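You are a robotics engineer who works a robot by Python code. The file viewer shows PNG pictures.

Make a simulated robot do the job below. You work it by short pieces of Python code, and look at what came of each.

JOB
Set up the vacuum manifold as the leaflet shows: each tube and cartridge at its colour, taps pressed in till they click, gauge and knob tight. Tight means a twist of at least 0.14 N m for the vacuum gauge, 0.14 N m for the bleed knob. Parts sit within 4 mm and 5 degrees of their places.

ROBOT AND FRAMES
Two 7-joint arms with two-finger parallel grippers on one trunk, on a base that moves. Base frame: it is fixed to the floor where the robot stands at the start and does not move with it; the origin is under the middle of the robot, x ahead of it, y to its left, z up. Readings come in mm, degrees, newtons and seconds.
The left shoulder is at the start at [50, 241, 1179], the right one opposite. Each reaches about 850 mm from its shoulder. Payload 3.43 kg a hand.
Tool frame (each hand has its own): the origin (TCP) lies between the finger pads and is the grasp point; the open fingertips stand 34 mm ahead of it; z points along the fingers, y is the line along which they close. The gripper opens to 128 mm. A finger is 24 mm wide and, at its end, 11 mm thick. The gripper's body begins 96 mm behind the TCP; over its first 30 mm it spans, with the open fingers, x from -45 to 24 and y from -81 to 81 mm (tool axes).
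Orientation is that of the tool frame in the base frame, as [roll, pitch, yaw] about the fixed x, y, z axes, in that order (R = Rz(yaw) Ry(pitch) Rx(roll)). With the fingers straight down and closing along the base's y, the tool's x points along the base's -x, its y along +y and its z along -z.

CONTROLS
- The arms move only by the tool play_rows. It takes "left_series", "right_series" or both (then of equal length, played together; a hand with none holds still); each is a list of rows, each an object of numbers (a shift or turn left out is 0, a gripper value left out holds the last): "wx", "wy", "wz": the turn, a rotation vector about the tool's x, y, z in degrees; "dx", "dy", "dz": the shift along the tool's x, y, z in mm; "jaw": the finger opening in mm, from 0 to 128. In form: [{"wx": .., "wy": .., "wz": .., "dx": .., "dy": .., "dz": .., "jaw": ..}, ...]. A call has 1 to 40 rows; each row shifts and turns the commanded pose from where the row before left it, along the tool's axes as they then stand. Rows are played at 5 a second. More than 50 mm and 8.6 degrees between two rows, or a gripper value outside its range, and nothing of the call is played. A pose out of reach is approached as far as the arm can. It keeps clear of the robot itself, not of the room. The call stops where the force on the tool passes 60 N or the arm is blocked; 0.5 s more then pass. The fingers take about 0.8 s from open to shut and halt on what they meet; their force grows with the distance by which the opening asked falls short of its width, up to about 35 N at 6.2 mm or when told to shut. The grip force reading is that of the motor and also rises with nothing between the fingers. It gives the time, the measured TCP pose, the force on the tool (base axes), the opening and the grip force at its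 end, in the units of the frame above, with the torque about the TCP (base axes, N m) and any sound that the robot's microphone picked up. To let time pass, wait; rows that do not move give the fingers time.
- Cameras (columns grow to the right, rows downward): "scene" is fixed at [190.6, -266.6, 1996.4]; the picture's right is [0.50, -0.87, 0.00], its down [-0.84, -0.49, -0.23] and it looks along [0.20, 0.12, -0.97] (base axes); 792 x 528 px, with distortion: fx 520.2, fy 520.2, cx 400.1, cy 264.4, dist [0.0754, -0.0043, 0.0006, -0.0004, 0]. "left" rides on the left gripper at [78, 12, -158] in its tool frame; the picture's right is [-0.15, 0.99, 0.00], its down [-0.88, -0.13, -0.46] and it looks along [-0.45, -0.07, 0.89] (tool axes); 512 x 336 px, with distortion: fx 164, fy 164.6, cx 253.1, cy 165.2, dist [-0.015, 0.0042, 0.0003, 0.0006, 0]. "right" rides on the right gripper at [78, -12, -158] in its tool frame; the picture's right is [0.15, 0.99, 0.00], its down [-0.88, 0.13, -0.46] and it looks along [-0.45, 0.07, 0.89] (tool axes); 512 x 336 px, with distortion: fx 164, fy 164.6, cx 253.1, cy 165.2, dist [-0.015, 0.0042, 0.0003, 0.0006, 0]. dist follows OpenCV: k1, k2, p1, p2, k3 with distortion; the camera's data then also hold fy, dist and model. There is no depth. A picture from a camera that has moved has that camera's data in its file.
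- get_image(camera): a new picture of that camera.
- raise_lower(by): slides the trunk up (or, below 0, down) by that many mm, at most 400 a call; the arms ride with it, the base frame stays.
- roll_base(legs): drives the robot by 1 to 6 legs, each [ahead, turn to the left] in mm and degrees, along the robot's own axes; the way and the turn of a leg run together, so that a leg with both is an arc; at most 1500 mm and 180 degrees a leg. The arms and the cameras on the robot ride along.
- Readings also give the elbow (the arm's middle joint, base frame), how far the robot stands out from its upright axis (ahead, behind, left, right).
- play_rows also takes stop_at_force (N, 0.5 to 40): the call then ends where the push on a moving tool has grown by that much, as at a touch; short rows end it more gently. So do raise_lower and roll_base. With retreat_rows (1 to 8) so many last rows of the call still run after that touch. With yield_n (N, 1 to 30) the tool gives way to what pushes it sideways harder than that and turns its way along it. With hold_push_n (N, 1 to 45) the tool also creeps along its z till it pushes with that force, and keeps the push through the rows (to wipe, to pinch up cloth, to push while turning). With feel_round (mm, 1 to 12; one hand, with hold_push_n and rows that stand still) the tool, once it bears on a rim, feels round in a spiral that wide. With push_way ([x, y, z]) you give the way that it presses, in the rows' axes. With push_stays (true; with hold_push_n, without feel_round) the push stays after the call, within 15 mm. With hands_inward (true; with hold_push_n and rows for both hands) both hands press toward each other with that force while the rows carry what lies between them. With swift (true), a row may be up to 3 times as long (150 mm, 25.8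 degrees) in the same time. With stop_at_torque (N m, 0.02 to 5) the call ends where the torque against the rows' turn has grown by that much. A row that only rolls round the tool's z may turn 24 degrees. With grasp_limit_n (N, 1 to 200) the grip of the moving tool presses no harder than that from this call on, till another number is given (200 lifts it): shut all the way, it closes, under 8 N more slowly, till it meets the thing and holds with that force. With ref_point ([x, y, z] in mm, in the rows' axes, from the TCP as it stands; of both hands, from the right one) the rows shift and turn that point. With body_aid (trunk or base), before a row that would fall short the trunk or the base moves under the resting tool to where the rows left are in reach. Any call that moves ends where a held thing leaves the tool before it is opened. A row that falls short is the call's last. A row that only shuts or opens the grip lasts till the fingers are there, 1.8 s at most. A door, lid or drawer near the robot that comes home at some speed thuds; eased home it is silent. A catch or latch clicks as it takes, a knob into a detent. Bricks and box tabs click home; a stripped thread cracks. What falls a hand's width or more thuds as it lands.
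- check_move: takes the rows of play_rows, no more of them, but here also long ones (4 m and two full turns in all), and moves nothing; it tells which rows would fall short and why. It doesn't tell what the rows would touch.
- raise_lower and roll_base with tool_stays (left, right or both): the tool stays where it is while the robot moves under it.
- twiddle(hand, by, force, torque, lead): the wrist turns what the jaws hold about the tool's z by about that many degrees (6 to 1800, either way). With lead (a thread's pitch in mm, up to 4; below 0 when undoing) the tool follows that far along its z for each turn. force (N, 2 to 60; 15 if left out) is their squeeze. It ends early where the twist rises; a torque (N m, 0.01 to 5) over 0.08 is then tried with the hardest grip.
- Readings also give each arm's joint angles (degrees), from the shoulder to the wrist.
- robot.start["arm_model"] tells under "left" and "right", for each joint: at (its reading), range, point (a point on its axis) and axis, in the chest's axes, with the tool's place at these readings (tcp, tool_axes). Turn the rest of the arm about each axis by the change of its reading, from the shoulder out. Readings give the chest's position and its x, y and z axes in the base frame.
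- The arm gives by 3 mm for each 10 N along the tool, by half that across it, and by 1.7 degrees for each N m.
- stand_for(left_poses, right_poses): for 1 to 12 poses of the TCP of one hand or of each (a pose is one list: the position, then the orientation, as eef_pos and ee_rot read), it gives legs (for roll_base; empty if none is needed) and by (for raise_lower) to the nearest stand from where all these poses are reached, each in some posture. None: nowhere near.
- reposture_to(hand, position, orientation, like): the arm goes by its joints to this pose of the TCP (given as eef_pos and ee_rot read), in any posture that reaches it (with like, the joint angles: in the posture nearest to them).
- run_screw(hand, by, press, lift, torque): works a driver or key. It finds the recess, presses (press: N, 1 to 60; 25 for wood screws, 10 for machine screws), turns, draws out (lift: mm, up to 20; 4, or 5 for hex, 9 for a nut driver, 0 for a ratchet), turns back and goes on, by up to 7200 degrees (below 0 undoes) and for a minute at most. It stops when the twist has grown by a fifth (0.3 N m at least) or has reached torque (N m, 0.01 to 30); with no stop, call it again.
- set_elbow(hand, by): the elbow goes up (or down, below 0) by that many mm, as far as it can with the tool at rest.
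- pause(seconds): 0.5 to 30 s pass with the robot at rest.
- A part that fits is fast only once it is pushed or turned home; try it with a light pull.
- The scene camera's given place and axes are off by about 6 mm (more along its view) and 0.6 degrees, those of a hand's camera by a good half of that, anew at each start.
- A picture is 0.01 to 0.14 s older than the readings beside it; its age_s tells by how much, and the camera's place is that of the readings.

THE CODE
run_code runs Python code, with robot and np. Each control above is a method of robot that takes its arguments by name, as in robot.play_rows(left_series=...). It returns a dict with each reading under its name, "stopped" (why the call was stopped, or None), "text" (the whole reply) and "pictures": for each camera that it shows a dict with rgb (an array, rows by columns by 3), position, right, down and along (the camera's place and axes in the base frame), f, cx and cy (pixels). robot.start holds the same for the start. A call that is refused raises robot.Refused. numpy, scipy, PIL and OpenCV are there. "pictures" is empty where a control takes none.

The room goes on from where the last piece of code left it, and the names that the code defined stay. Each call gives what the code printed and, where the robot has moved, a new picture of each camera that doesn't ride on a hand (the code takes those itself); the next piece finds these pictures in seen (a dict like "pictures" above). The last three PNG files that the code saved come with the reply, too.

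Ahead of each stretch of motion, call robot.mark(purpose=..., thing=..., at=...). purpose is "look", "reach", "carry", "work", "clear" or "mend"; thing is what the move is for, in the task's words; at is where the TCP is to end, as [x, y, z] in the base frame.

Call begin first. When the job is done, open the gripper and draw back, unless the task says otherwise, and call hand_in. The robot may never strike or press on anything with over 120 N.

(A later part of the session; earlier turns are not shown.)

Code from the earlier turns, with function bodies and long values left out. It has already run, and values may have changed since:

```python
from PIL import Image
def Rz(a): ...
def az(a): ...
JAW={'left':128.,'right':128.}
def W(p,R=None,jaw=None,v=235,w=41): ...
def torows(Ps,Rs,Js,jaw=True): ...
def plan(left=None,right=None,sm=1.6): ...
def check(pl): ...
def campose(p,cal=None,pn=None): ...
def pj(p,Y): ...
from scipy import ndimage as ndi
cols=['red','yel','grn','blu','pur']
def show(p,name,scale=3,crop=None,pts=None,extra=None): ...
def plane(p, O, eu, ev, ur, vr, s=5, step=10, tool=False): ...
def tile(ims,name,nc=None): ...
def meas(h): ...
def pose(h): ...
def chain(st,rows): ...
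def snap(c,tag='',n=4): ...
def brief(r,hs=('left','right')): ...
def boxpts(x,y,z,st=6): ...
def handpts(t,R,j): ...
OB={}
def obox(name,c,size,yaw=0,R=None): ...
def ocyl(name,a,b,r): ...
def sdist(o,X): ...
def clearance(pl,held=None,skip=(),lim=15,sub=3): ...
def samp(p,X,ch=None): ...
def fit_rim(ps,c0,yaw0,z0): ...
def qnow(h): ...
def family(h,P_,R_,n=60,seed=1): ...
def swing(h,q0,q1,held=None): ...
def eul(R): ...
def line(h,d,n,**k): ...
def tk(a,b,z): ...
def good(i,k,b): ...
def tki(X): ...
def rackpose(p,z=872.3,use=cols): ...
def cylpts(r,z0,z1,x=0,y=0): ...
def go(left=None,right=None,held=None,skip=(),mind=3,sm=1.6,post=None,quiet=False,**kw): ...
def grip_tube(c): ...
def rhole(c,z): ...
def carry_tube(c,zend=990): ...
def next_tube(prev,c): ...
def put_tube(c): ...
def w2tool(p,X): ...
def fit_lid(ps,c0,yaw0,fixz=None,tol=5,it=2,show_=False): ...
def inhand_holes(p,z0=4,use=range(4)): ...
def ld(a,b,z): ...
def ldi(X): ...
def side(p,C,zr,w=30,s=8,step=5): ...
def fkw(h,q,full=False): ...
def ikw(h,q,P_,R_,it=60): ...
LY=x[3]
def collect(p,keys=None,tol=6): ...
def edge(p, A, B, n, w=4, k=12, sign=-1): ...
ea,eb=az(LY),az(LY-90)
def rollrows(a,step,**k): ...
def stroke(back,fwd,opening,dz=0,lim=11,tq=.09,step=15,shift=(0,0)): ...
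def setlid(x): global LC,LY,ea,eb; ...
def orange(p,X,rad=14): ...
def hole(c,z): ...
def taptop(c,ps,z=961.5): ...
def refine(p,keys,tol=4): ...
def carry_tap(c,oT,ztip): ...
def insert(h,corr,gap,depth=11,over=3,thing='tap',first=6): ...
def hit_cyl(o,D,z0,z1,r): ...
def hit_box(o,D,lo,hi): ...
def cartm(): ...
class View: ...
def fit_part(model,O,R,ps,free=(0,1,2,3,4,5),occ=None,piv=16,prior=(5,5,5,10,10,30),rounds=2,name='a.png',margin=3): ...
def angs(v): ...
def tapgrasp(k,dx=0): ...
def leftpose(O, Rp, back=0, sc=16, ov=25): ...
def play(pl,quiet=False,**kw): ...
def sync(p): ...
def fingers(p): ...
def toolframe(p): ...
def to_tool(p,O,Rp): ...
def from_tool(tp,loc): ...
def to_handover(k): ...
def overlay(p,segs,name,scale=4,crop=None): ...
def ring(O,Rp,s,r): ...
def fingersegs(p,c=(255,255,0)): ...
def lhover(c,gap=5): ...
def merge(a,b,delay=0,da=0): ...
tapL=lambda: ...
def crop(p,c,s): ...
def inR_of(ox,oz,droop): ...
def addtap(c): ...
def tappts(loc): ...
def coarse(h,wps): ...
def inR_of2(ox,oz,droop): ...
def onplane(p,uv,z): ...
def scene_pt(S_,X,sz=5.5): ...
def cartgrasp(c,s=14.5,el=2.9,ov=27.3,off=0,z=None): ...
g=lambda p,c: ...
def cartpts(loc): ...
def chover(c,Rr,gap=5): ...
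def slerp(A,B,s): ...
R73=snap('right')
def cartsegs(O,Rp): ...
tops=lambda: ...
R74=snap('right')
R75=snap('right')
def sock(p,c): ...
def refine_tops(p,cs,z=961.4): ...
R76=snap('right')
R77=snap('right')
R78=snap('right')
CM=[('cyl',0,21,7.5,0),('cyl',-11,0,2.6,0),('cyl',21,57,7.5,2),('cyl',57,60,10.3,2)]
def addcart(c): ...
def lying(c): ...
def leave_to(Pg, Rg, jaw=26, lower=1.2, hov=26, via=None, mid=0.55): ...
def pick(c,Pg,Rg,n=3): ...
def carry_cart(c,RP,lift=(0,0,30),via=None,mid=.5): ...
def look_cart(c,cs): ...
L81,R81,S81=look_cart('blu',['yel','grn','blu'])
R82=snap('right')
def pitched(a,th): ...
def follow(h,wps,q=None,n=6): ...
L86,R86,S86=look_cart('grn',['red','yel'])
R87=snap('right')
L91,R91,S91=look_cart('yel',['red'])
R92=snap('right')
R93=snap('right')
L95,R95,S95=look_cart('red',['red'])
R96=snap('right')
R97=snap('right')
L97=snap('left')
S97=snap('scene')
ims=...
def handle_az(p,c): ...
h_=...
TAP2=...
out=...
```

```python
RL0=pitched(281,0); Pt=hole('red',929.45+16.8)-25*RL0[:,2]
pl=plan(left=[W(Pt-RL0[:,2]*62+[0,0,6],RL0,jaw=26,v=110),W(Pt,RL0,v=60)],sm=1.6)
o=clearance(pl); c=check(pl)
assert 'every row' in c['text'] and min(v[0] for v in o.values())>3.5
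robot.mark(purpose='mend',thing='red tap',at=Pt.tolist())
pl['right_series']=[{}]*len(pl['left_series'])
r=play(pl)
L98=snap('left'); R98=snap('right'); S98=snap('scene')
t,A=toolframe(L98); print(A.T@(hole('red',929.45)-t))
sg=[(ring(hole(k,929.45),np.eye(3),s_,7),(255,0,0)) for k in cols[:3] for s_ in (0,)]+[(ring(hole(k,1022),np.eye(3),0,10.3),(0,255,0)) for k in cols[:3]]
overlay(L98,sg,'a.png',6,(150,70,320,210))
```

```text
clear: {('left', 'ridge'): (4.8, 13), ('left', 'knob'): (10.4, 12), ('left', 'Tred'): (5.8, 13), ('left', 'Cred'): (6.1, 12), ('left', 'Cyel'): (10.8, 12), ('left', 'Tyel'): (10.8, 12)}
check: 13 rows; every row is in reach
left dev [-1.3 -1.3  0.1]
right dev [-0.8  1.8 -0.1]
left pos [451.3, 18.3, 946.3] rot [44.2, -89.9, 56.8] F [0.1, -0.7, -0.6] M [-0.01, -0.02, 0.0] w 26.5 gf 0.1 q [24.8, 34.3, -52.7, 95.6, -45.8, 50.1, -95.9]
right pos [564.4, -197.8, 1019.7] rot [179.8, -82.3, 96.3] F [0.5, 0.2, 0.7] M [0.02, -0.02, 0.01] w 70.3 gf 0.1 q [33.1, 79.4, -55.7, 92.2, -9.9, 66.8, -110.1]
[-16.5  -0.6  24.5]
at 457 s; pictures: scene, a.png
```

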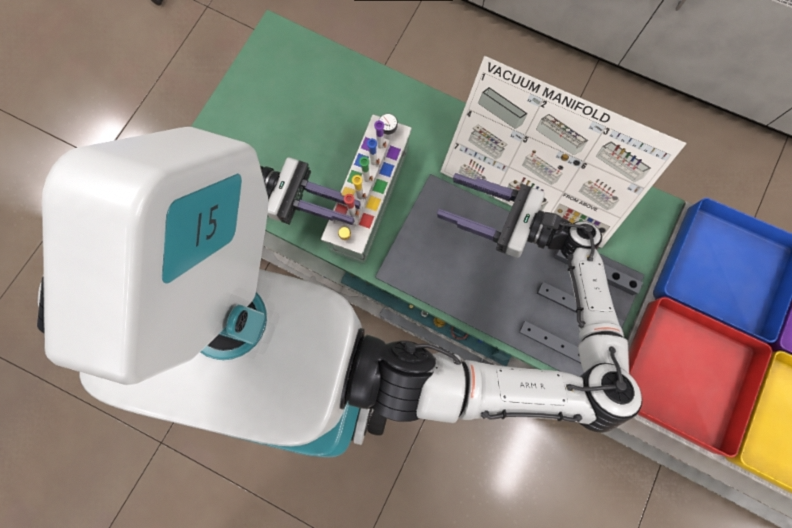

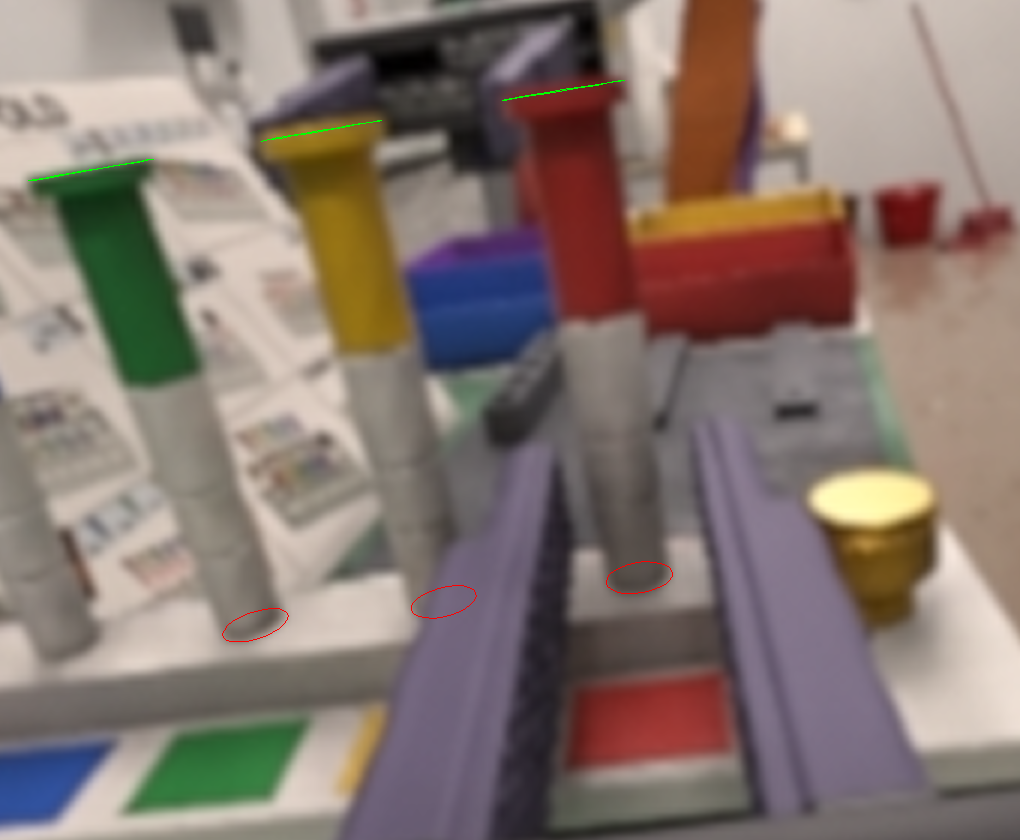

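```python
sync(L98)
r=play({'left_series':[dict(dy=-.9),dict(jaw=0)]},grasp_limit_n=16)
L99=snap('left'); R99=snap('right'); S99=snap('scene')
t,R=pose('left'); C=t+R[:,2]*24.5
Rs=[Rz(-a_)@R for a_ in np.linspace(0,5.8,4)]; Ps=[C-Rk[:,2]*24.5 for Rk in Rs]
robot.mark(purpose='mend',thing='red tap',at=Ps[-1].tolist())
r=play({'left_series':torows(Ps,Rs,[0]*4,jaw=False)+[{},{}]},stop_at_torque=.3)
print(angs(meas('left')[1][:,2]))
L100=snap('left'); R100=snap('right'); S100=snap('scene')
Image.fromarray(np.concatenate([crop(p,(185,105,265,165),9) for p in (R98,R100)],1)).save('a.png')
Image.fromarray(np.concatenate([crop(p,(315,165,395,265),8) for p in (S99,S100)],1)).save('b.png')
```

```text
left dev [-2.1  0.1 -0.5]
left pos [451.0, 19.3, 945.4] rot [27.4, -89.9, 73.6] F [-0.8, -0.4, 0.4] M [0.01, -0.03, -0.02] w 13.6 gf 14.4 q [25.0, 34.3, -52.7, 95.4, -45.8, 50.3, -95.9]
left dev [-0.2  0.3  1. ]
left pos [455.2, 20.1, 946.8] rot [11.6, -89.8, 83.5] F [-1.0, 0.5, 0.1] M [0.01, 0.01, 0.06] w 13.5 gf 13.9 q [28.8, 31.8, -53.7, 89.7, -44.9, 57.9, -96.2]
  > left_mean force: [-0.55, -0.02, -0.22]
  > right_mean force: [-0.27, -0.03, 0.24]
(-84.9, 0.2)
at 460 s; pictures: scene, a.png, b.png
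```

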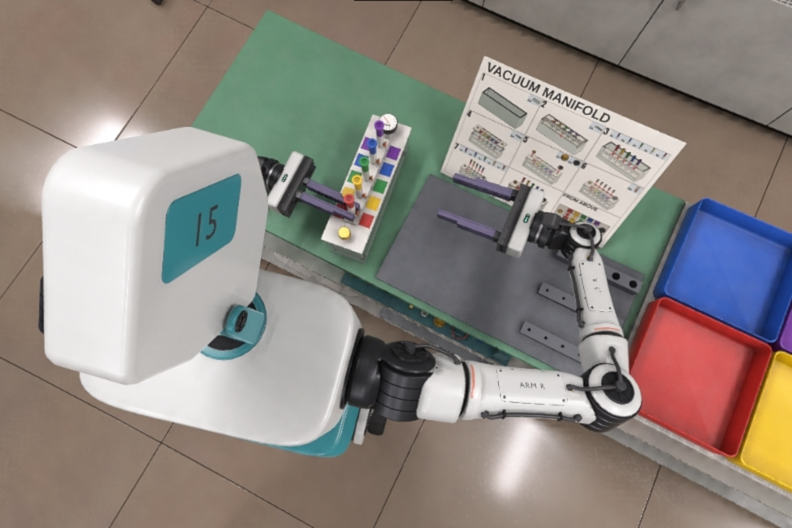

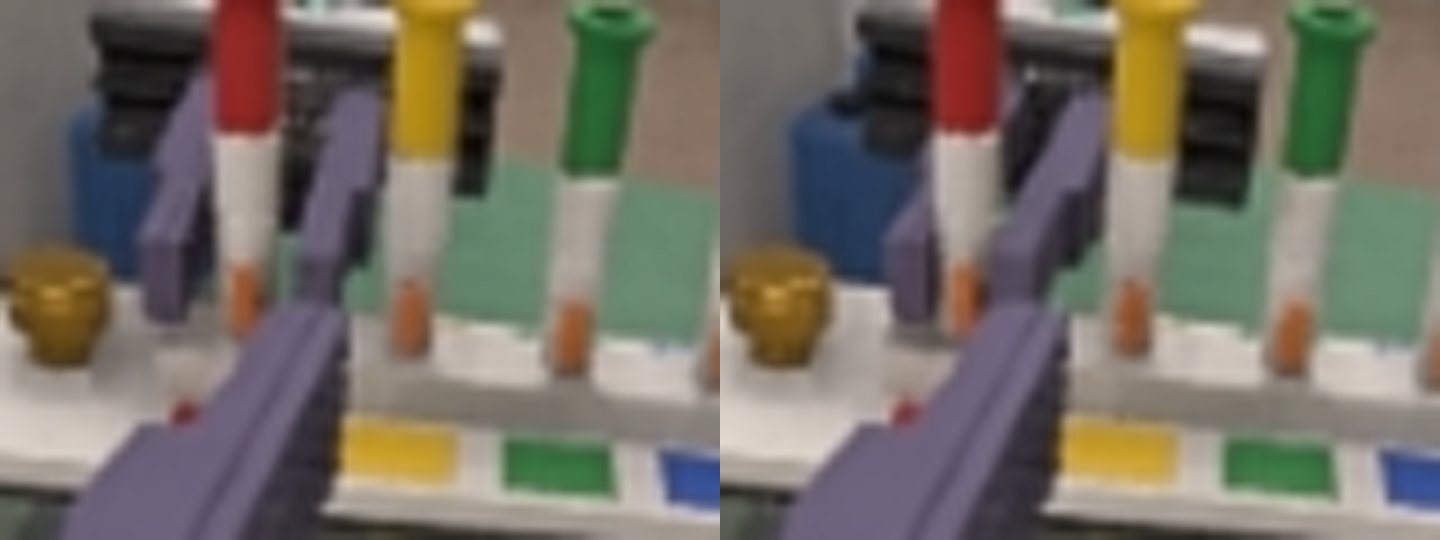

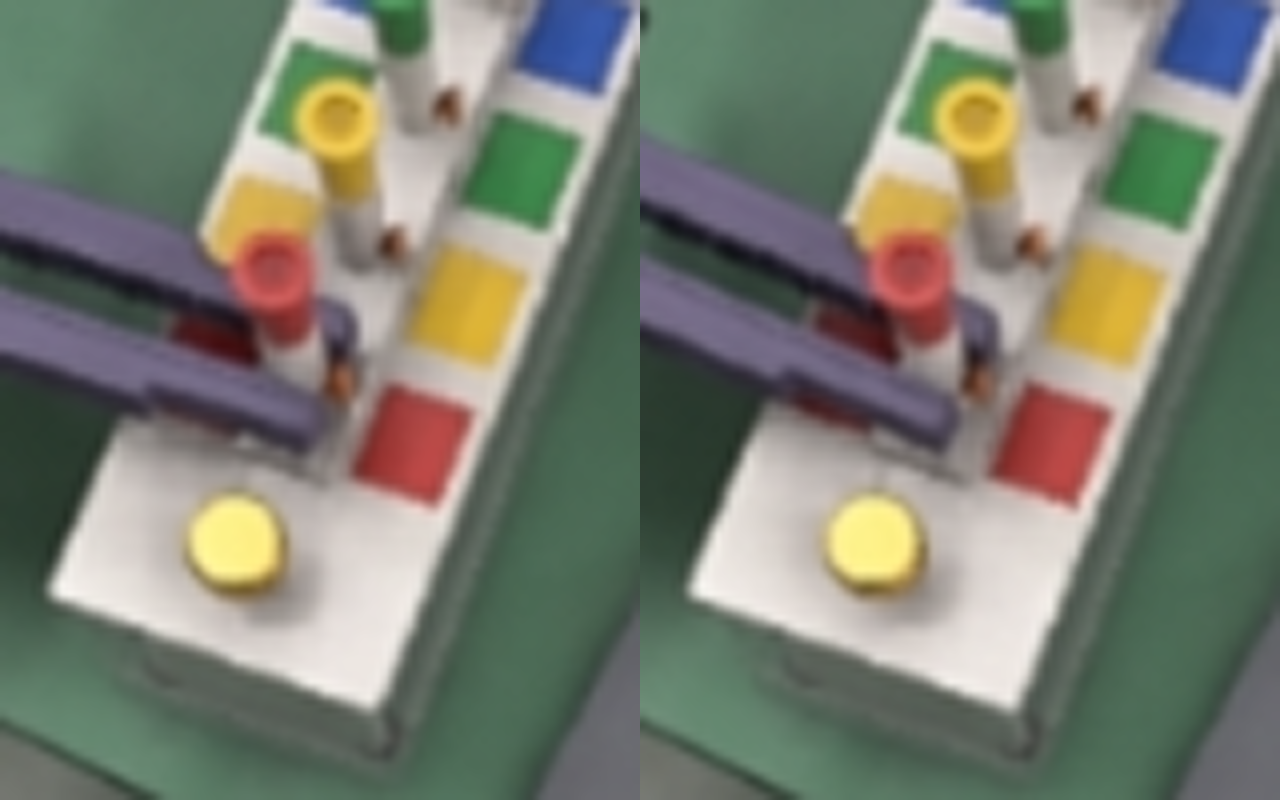

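```python
def hcent(p,c):
    o_,Rc_=campose(p); im=p['rgb'].astype(float); G=(im[...,0]-im[...,2])/(im.sum(2)+30)
    w=np.linspace(-9,9,73); zs=np.linspace(940,950,9); f=az(LY+90); s_=az(LY+180)
    P=np.array([[hole(c,z)+f*11.5+s_*x for x in w] for z in zs]).reshape(-1,3); uv=pj(p,(P-o_)@Rc_)
    v=ndi.map_coordinates(G,[uv[:,1],uv[:,0]],order=3).reshape(len(zs),-1).mean(0); v=np.clip(v-.35*v.max(),0,None); return (v@w)/v.sum()
for p in (R97,R98,R99,R100,snap('right'),snap('right')): 
    h_=np.array([hcent(p,c) for c in cols[:4]]); print(p['id'],h_.round(2).tolist(),'red-yel %.2f red-grn %.2f'%(h_[0]-h_[1],h_[0]-h_[2]))
```

```text
195 [0.43, 0.21, -0.51, -1.17] red-yel 0.22 red-grn 0.94
199 [0.69, 0.24, -0.45, -1.13] red-yel 0.45 red-grn 1.15
202 [0.92, 0.32, -0.44, -1.04] red-yel 0.60 red-grn 1.36
205 [0.28, -0.27, -1.08, -1.82] red-yel 0.56 red-grn 1.37
207 [0.27, -0.29, -1.09, -1.81] red-yel 0.56 red-grn 1.36
208 [0.27, -0.28, -1.1, -1.84] red-yel 0.55 red-grn 1.37
at 460 s; pictures: none, as the robot has not moved
```

```python
t,R=pose('left'); JAW['left']=26
PL=t-R[:,2]*175+[0,0,60]
pl=plan(left=[W(t-R[:,2]*52+[0,0,6],R,v=100),W(PL,R,jaw=70,v=150)],sm=2); o=clearance(pl); c=check(pl)
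assert 'every row' in c['text'] and min(v[0] for v in o.values())>3.5
pl['left_series']=[dict(jaw=26),{},{}]+pl['left_series']; pl['right_series']=[{}]*len(pl['left_series'])
robot.mark(purpose='clear',thing='red tap',at=PL.tolist())
r=play(pl)
R101=snap('right'); L101=snap('left'); S101=snap('scene')
show(R101,'a.png',5,(130,85,380,235))
ims=[np.array(plane(S101,hole(k,1022),-eb,-ea,(-20,20),(-20,20),6,5)) for k in cols]; Image.fromarray(np.concatenate(ims,1)).save('b.png')
tile([plane(R101,ld(0,0,0),-ea,[0,0,1],(-170,170),(880,1040),4,20),plane(L101,ld(0,0,0),ea,[0,0,1],(-170,170),(880,1040),4,20)],'c.png',1)
print(S101['rgb'].shape, {k:round(float(min(sdist(v,handpts(*pose(h),70)).min() for h in('left','right')))) for k,v in OB.items() if k in('lid','Cred','Cpur','knob','gauge','leaf')})
```

```text
clear: {('left', 'ridge'): (4.6, 1), ('left', 'knob'): (10.8, 1), ('left', 'Tyel'): (10.2, 2), ('left', 'Tred'): (5.3, 1), ('left', 'Cyel'): (10.1, 2), ('left', 'Cred'): (5.7, 2)}
check: 10 rows; every row is in reach
left dev [ 0.3 -1.5 -0.4]
right dev [-0.5  0.9 -0. ]
left pos [440.2, 192.6, 1005.1] rot [-125.0, -89.7, -140.3] F [0.9, 0.2, 0.3] M [-0.01, 0.0, 0.0] w 70.6 gf 0.0 q [31.4, 49.8, -43.3, 86.2, -32.1, 78.3, -96.1]
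right pos [564.4, -197.7, 1019.6] rot [179.8, -82.3, 96.3] F [-0.5, -0.9, 0.3] M [0.0, -0.02, 0.0] w 70.3 gf 0.0 q [33.1, 79.4, -55.7, 92.2, -9.9, 66.8, -110.1]
(528, 792, 3) {'leaf': 128, 'lid': 138, 'knob': 164, 'gauge': 191, 'Cpur': 176, 'Cred': 162}
at 464 s; pictures: scene, a.png, b.png, c.png
```

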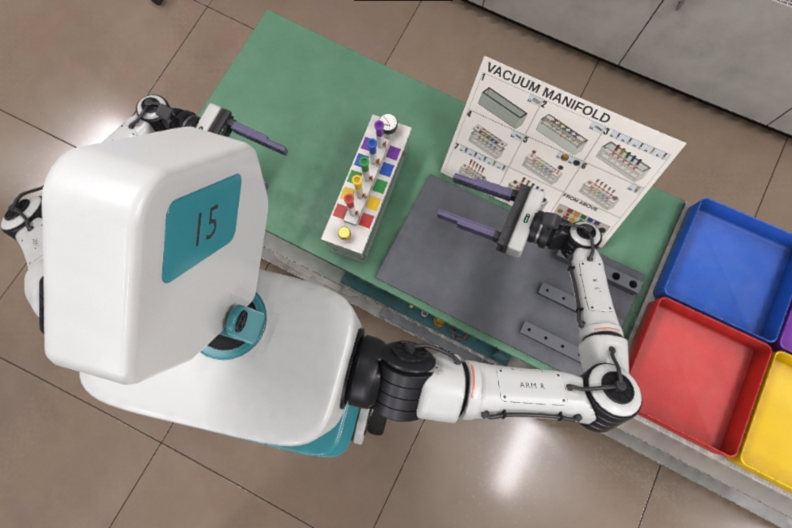

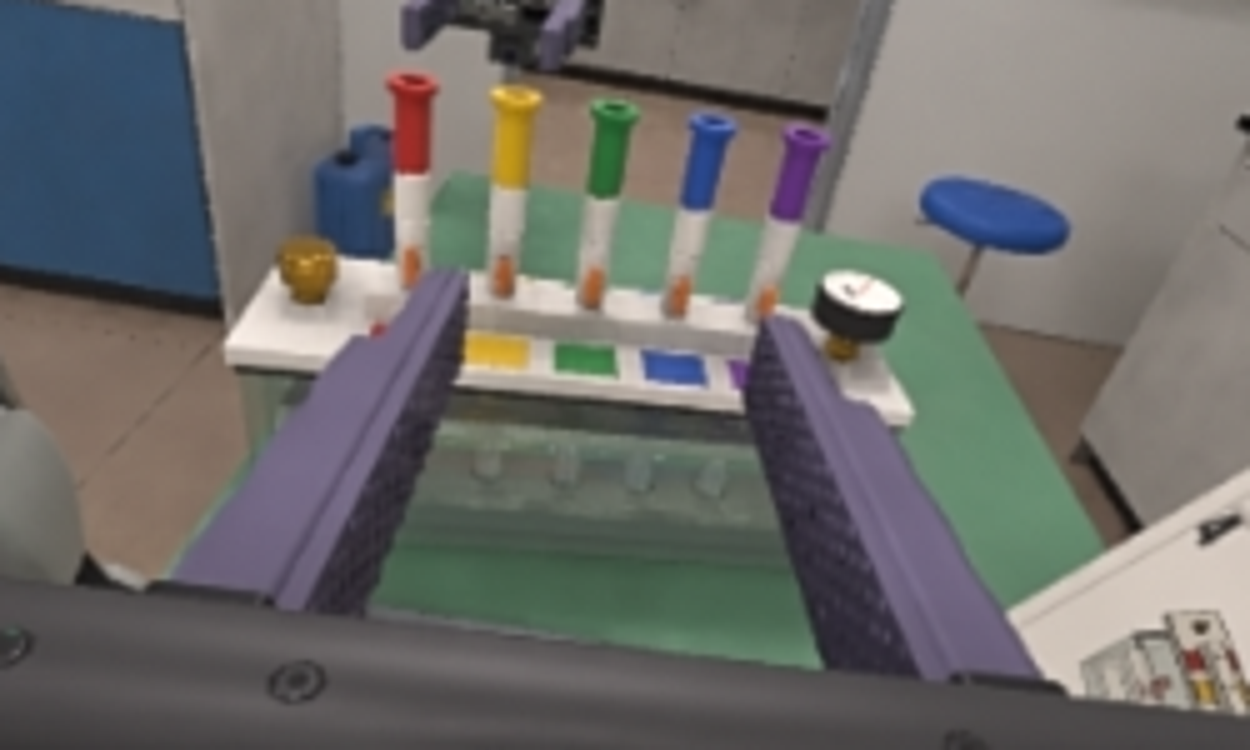

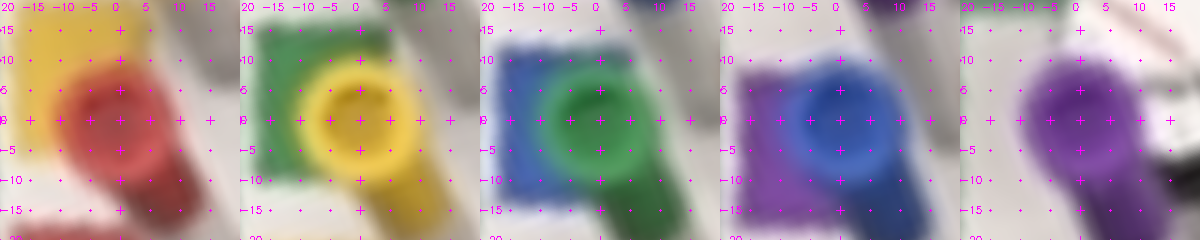

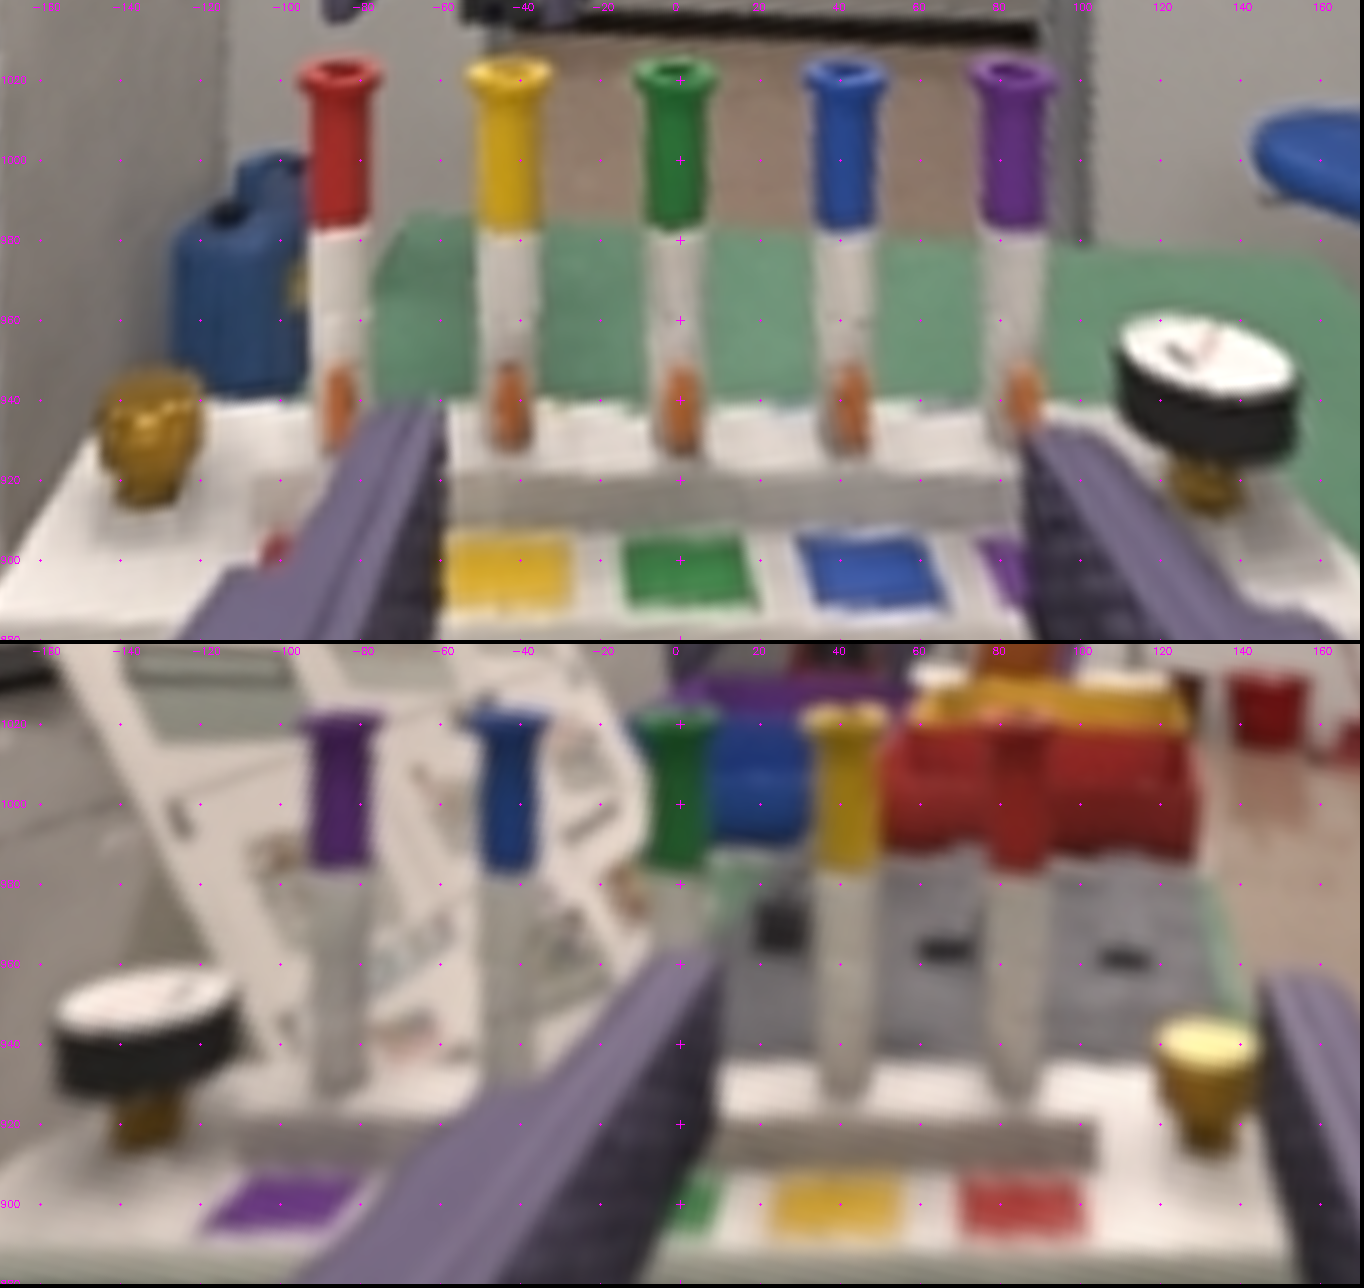

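Request:
hand_in()

```text
Handed in.
```

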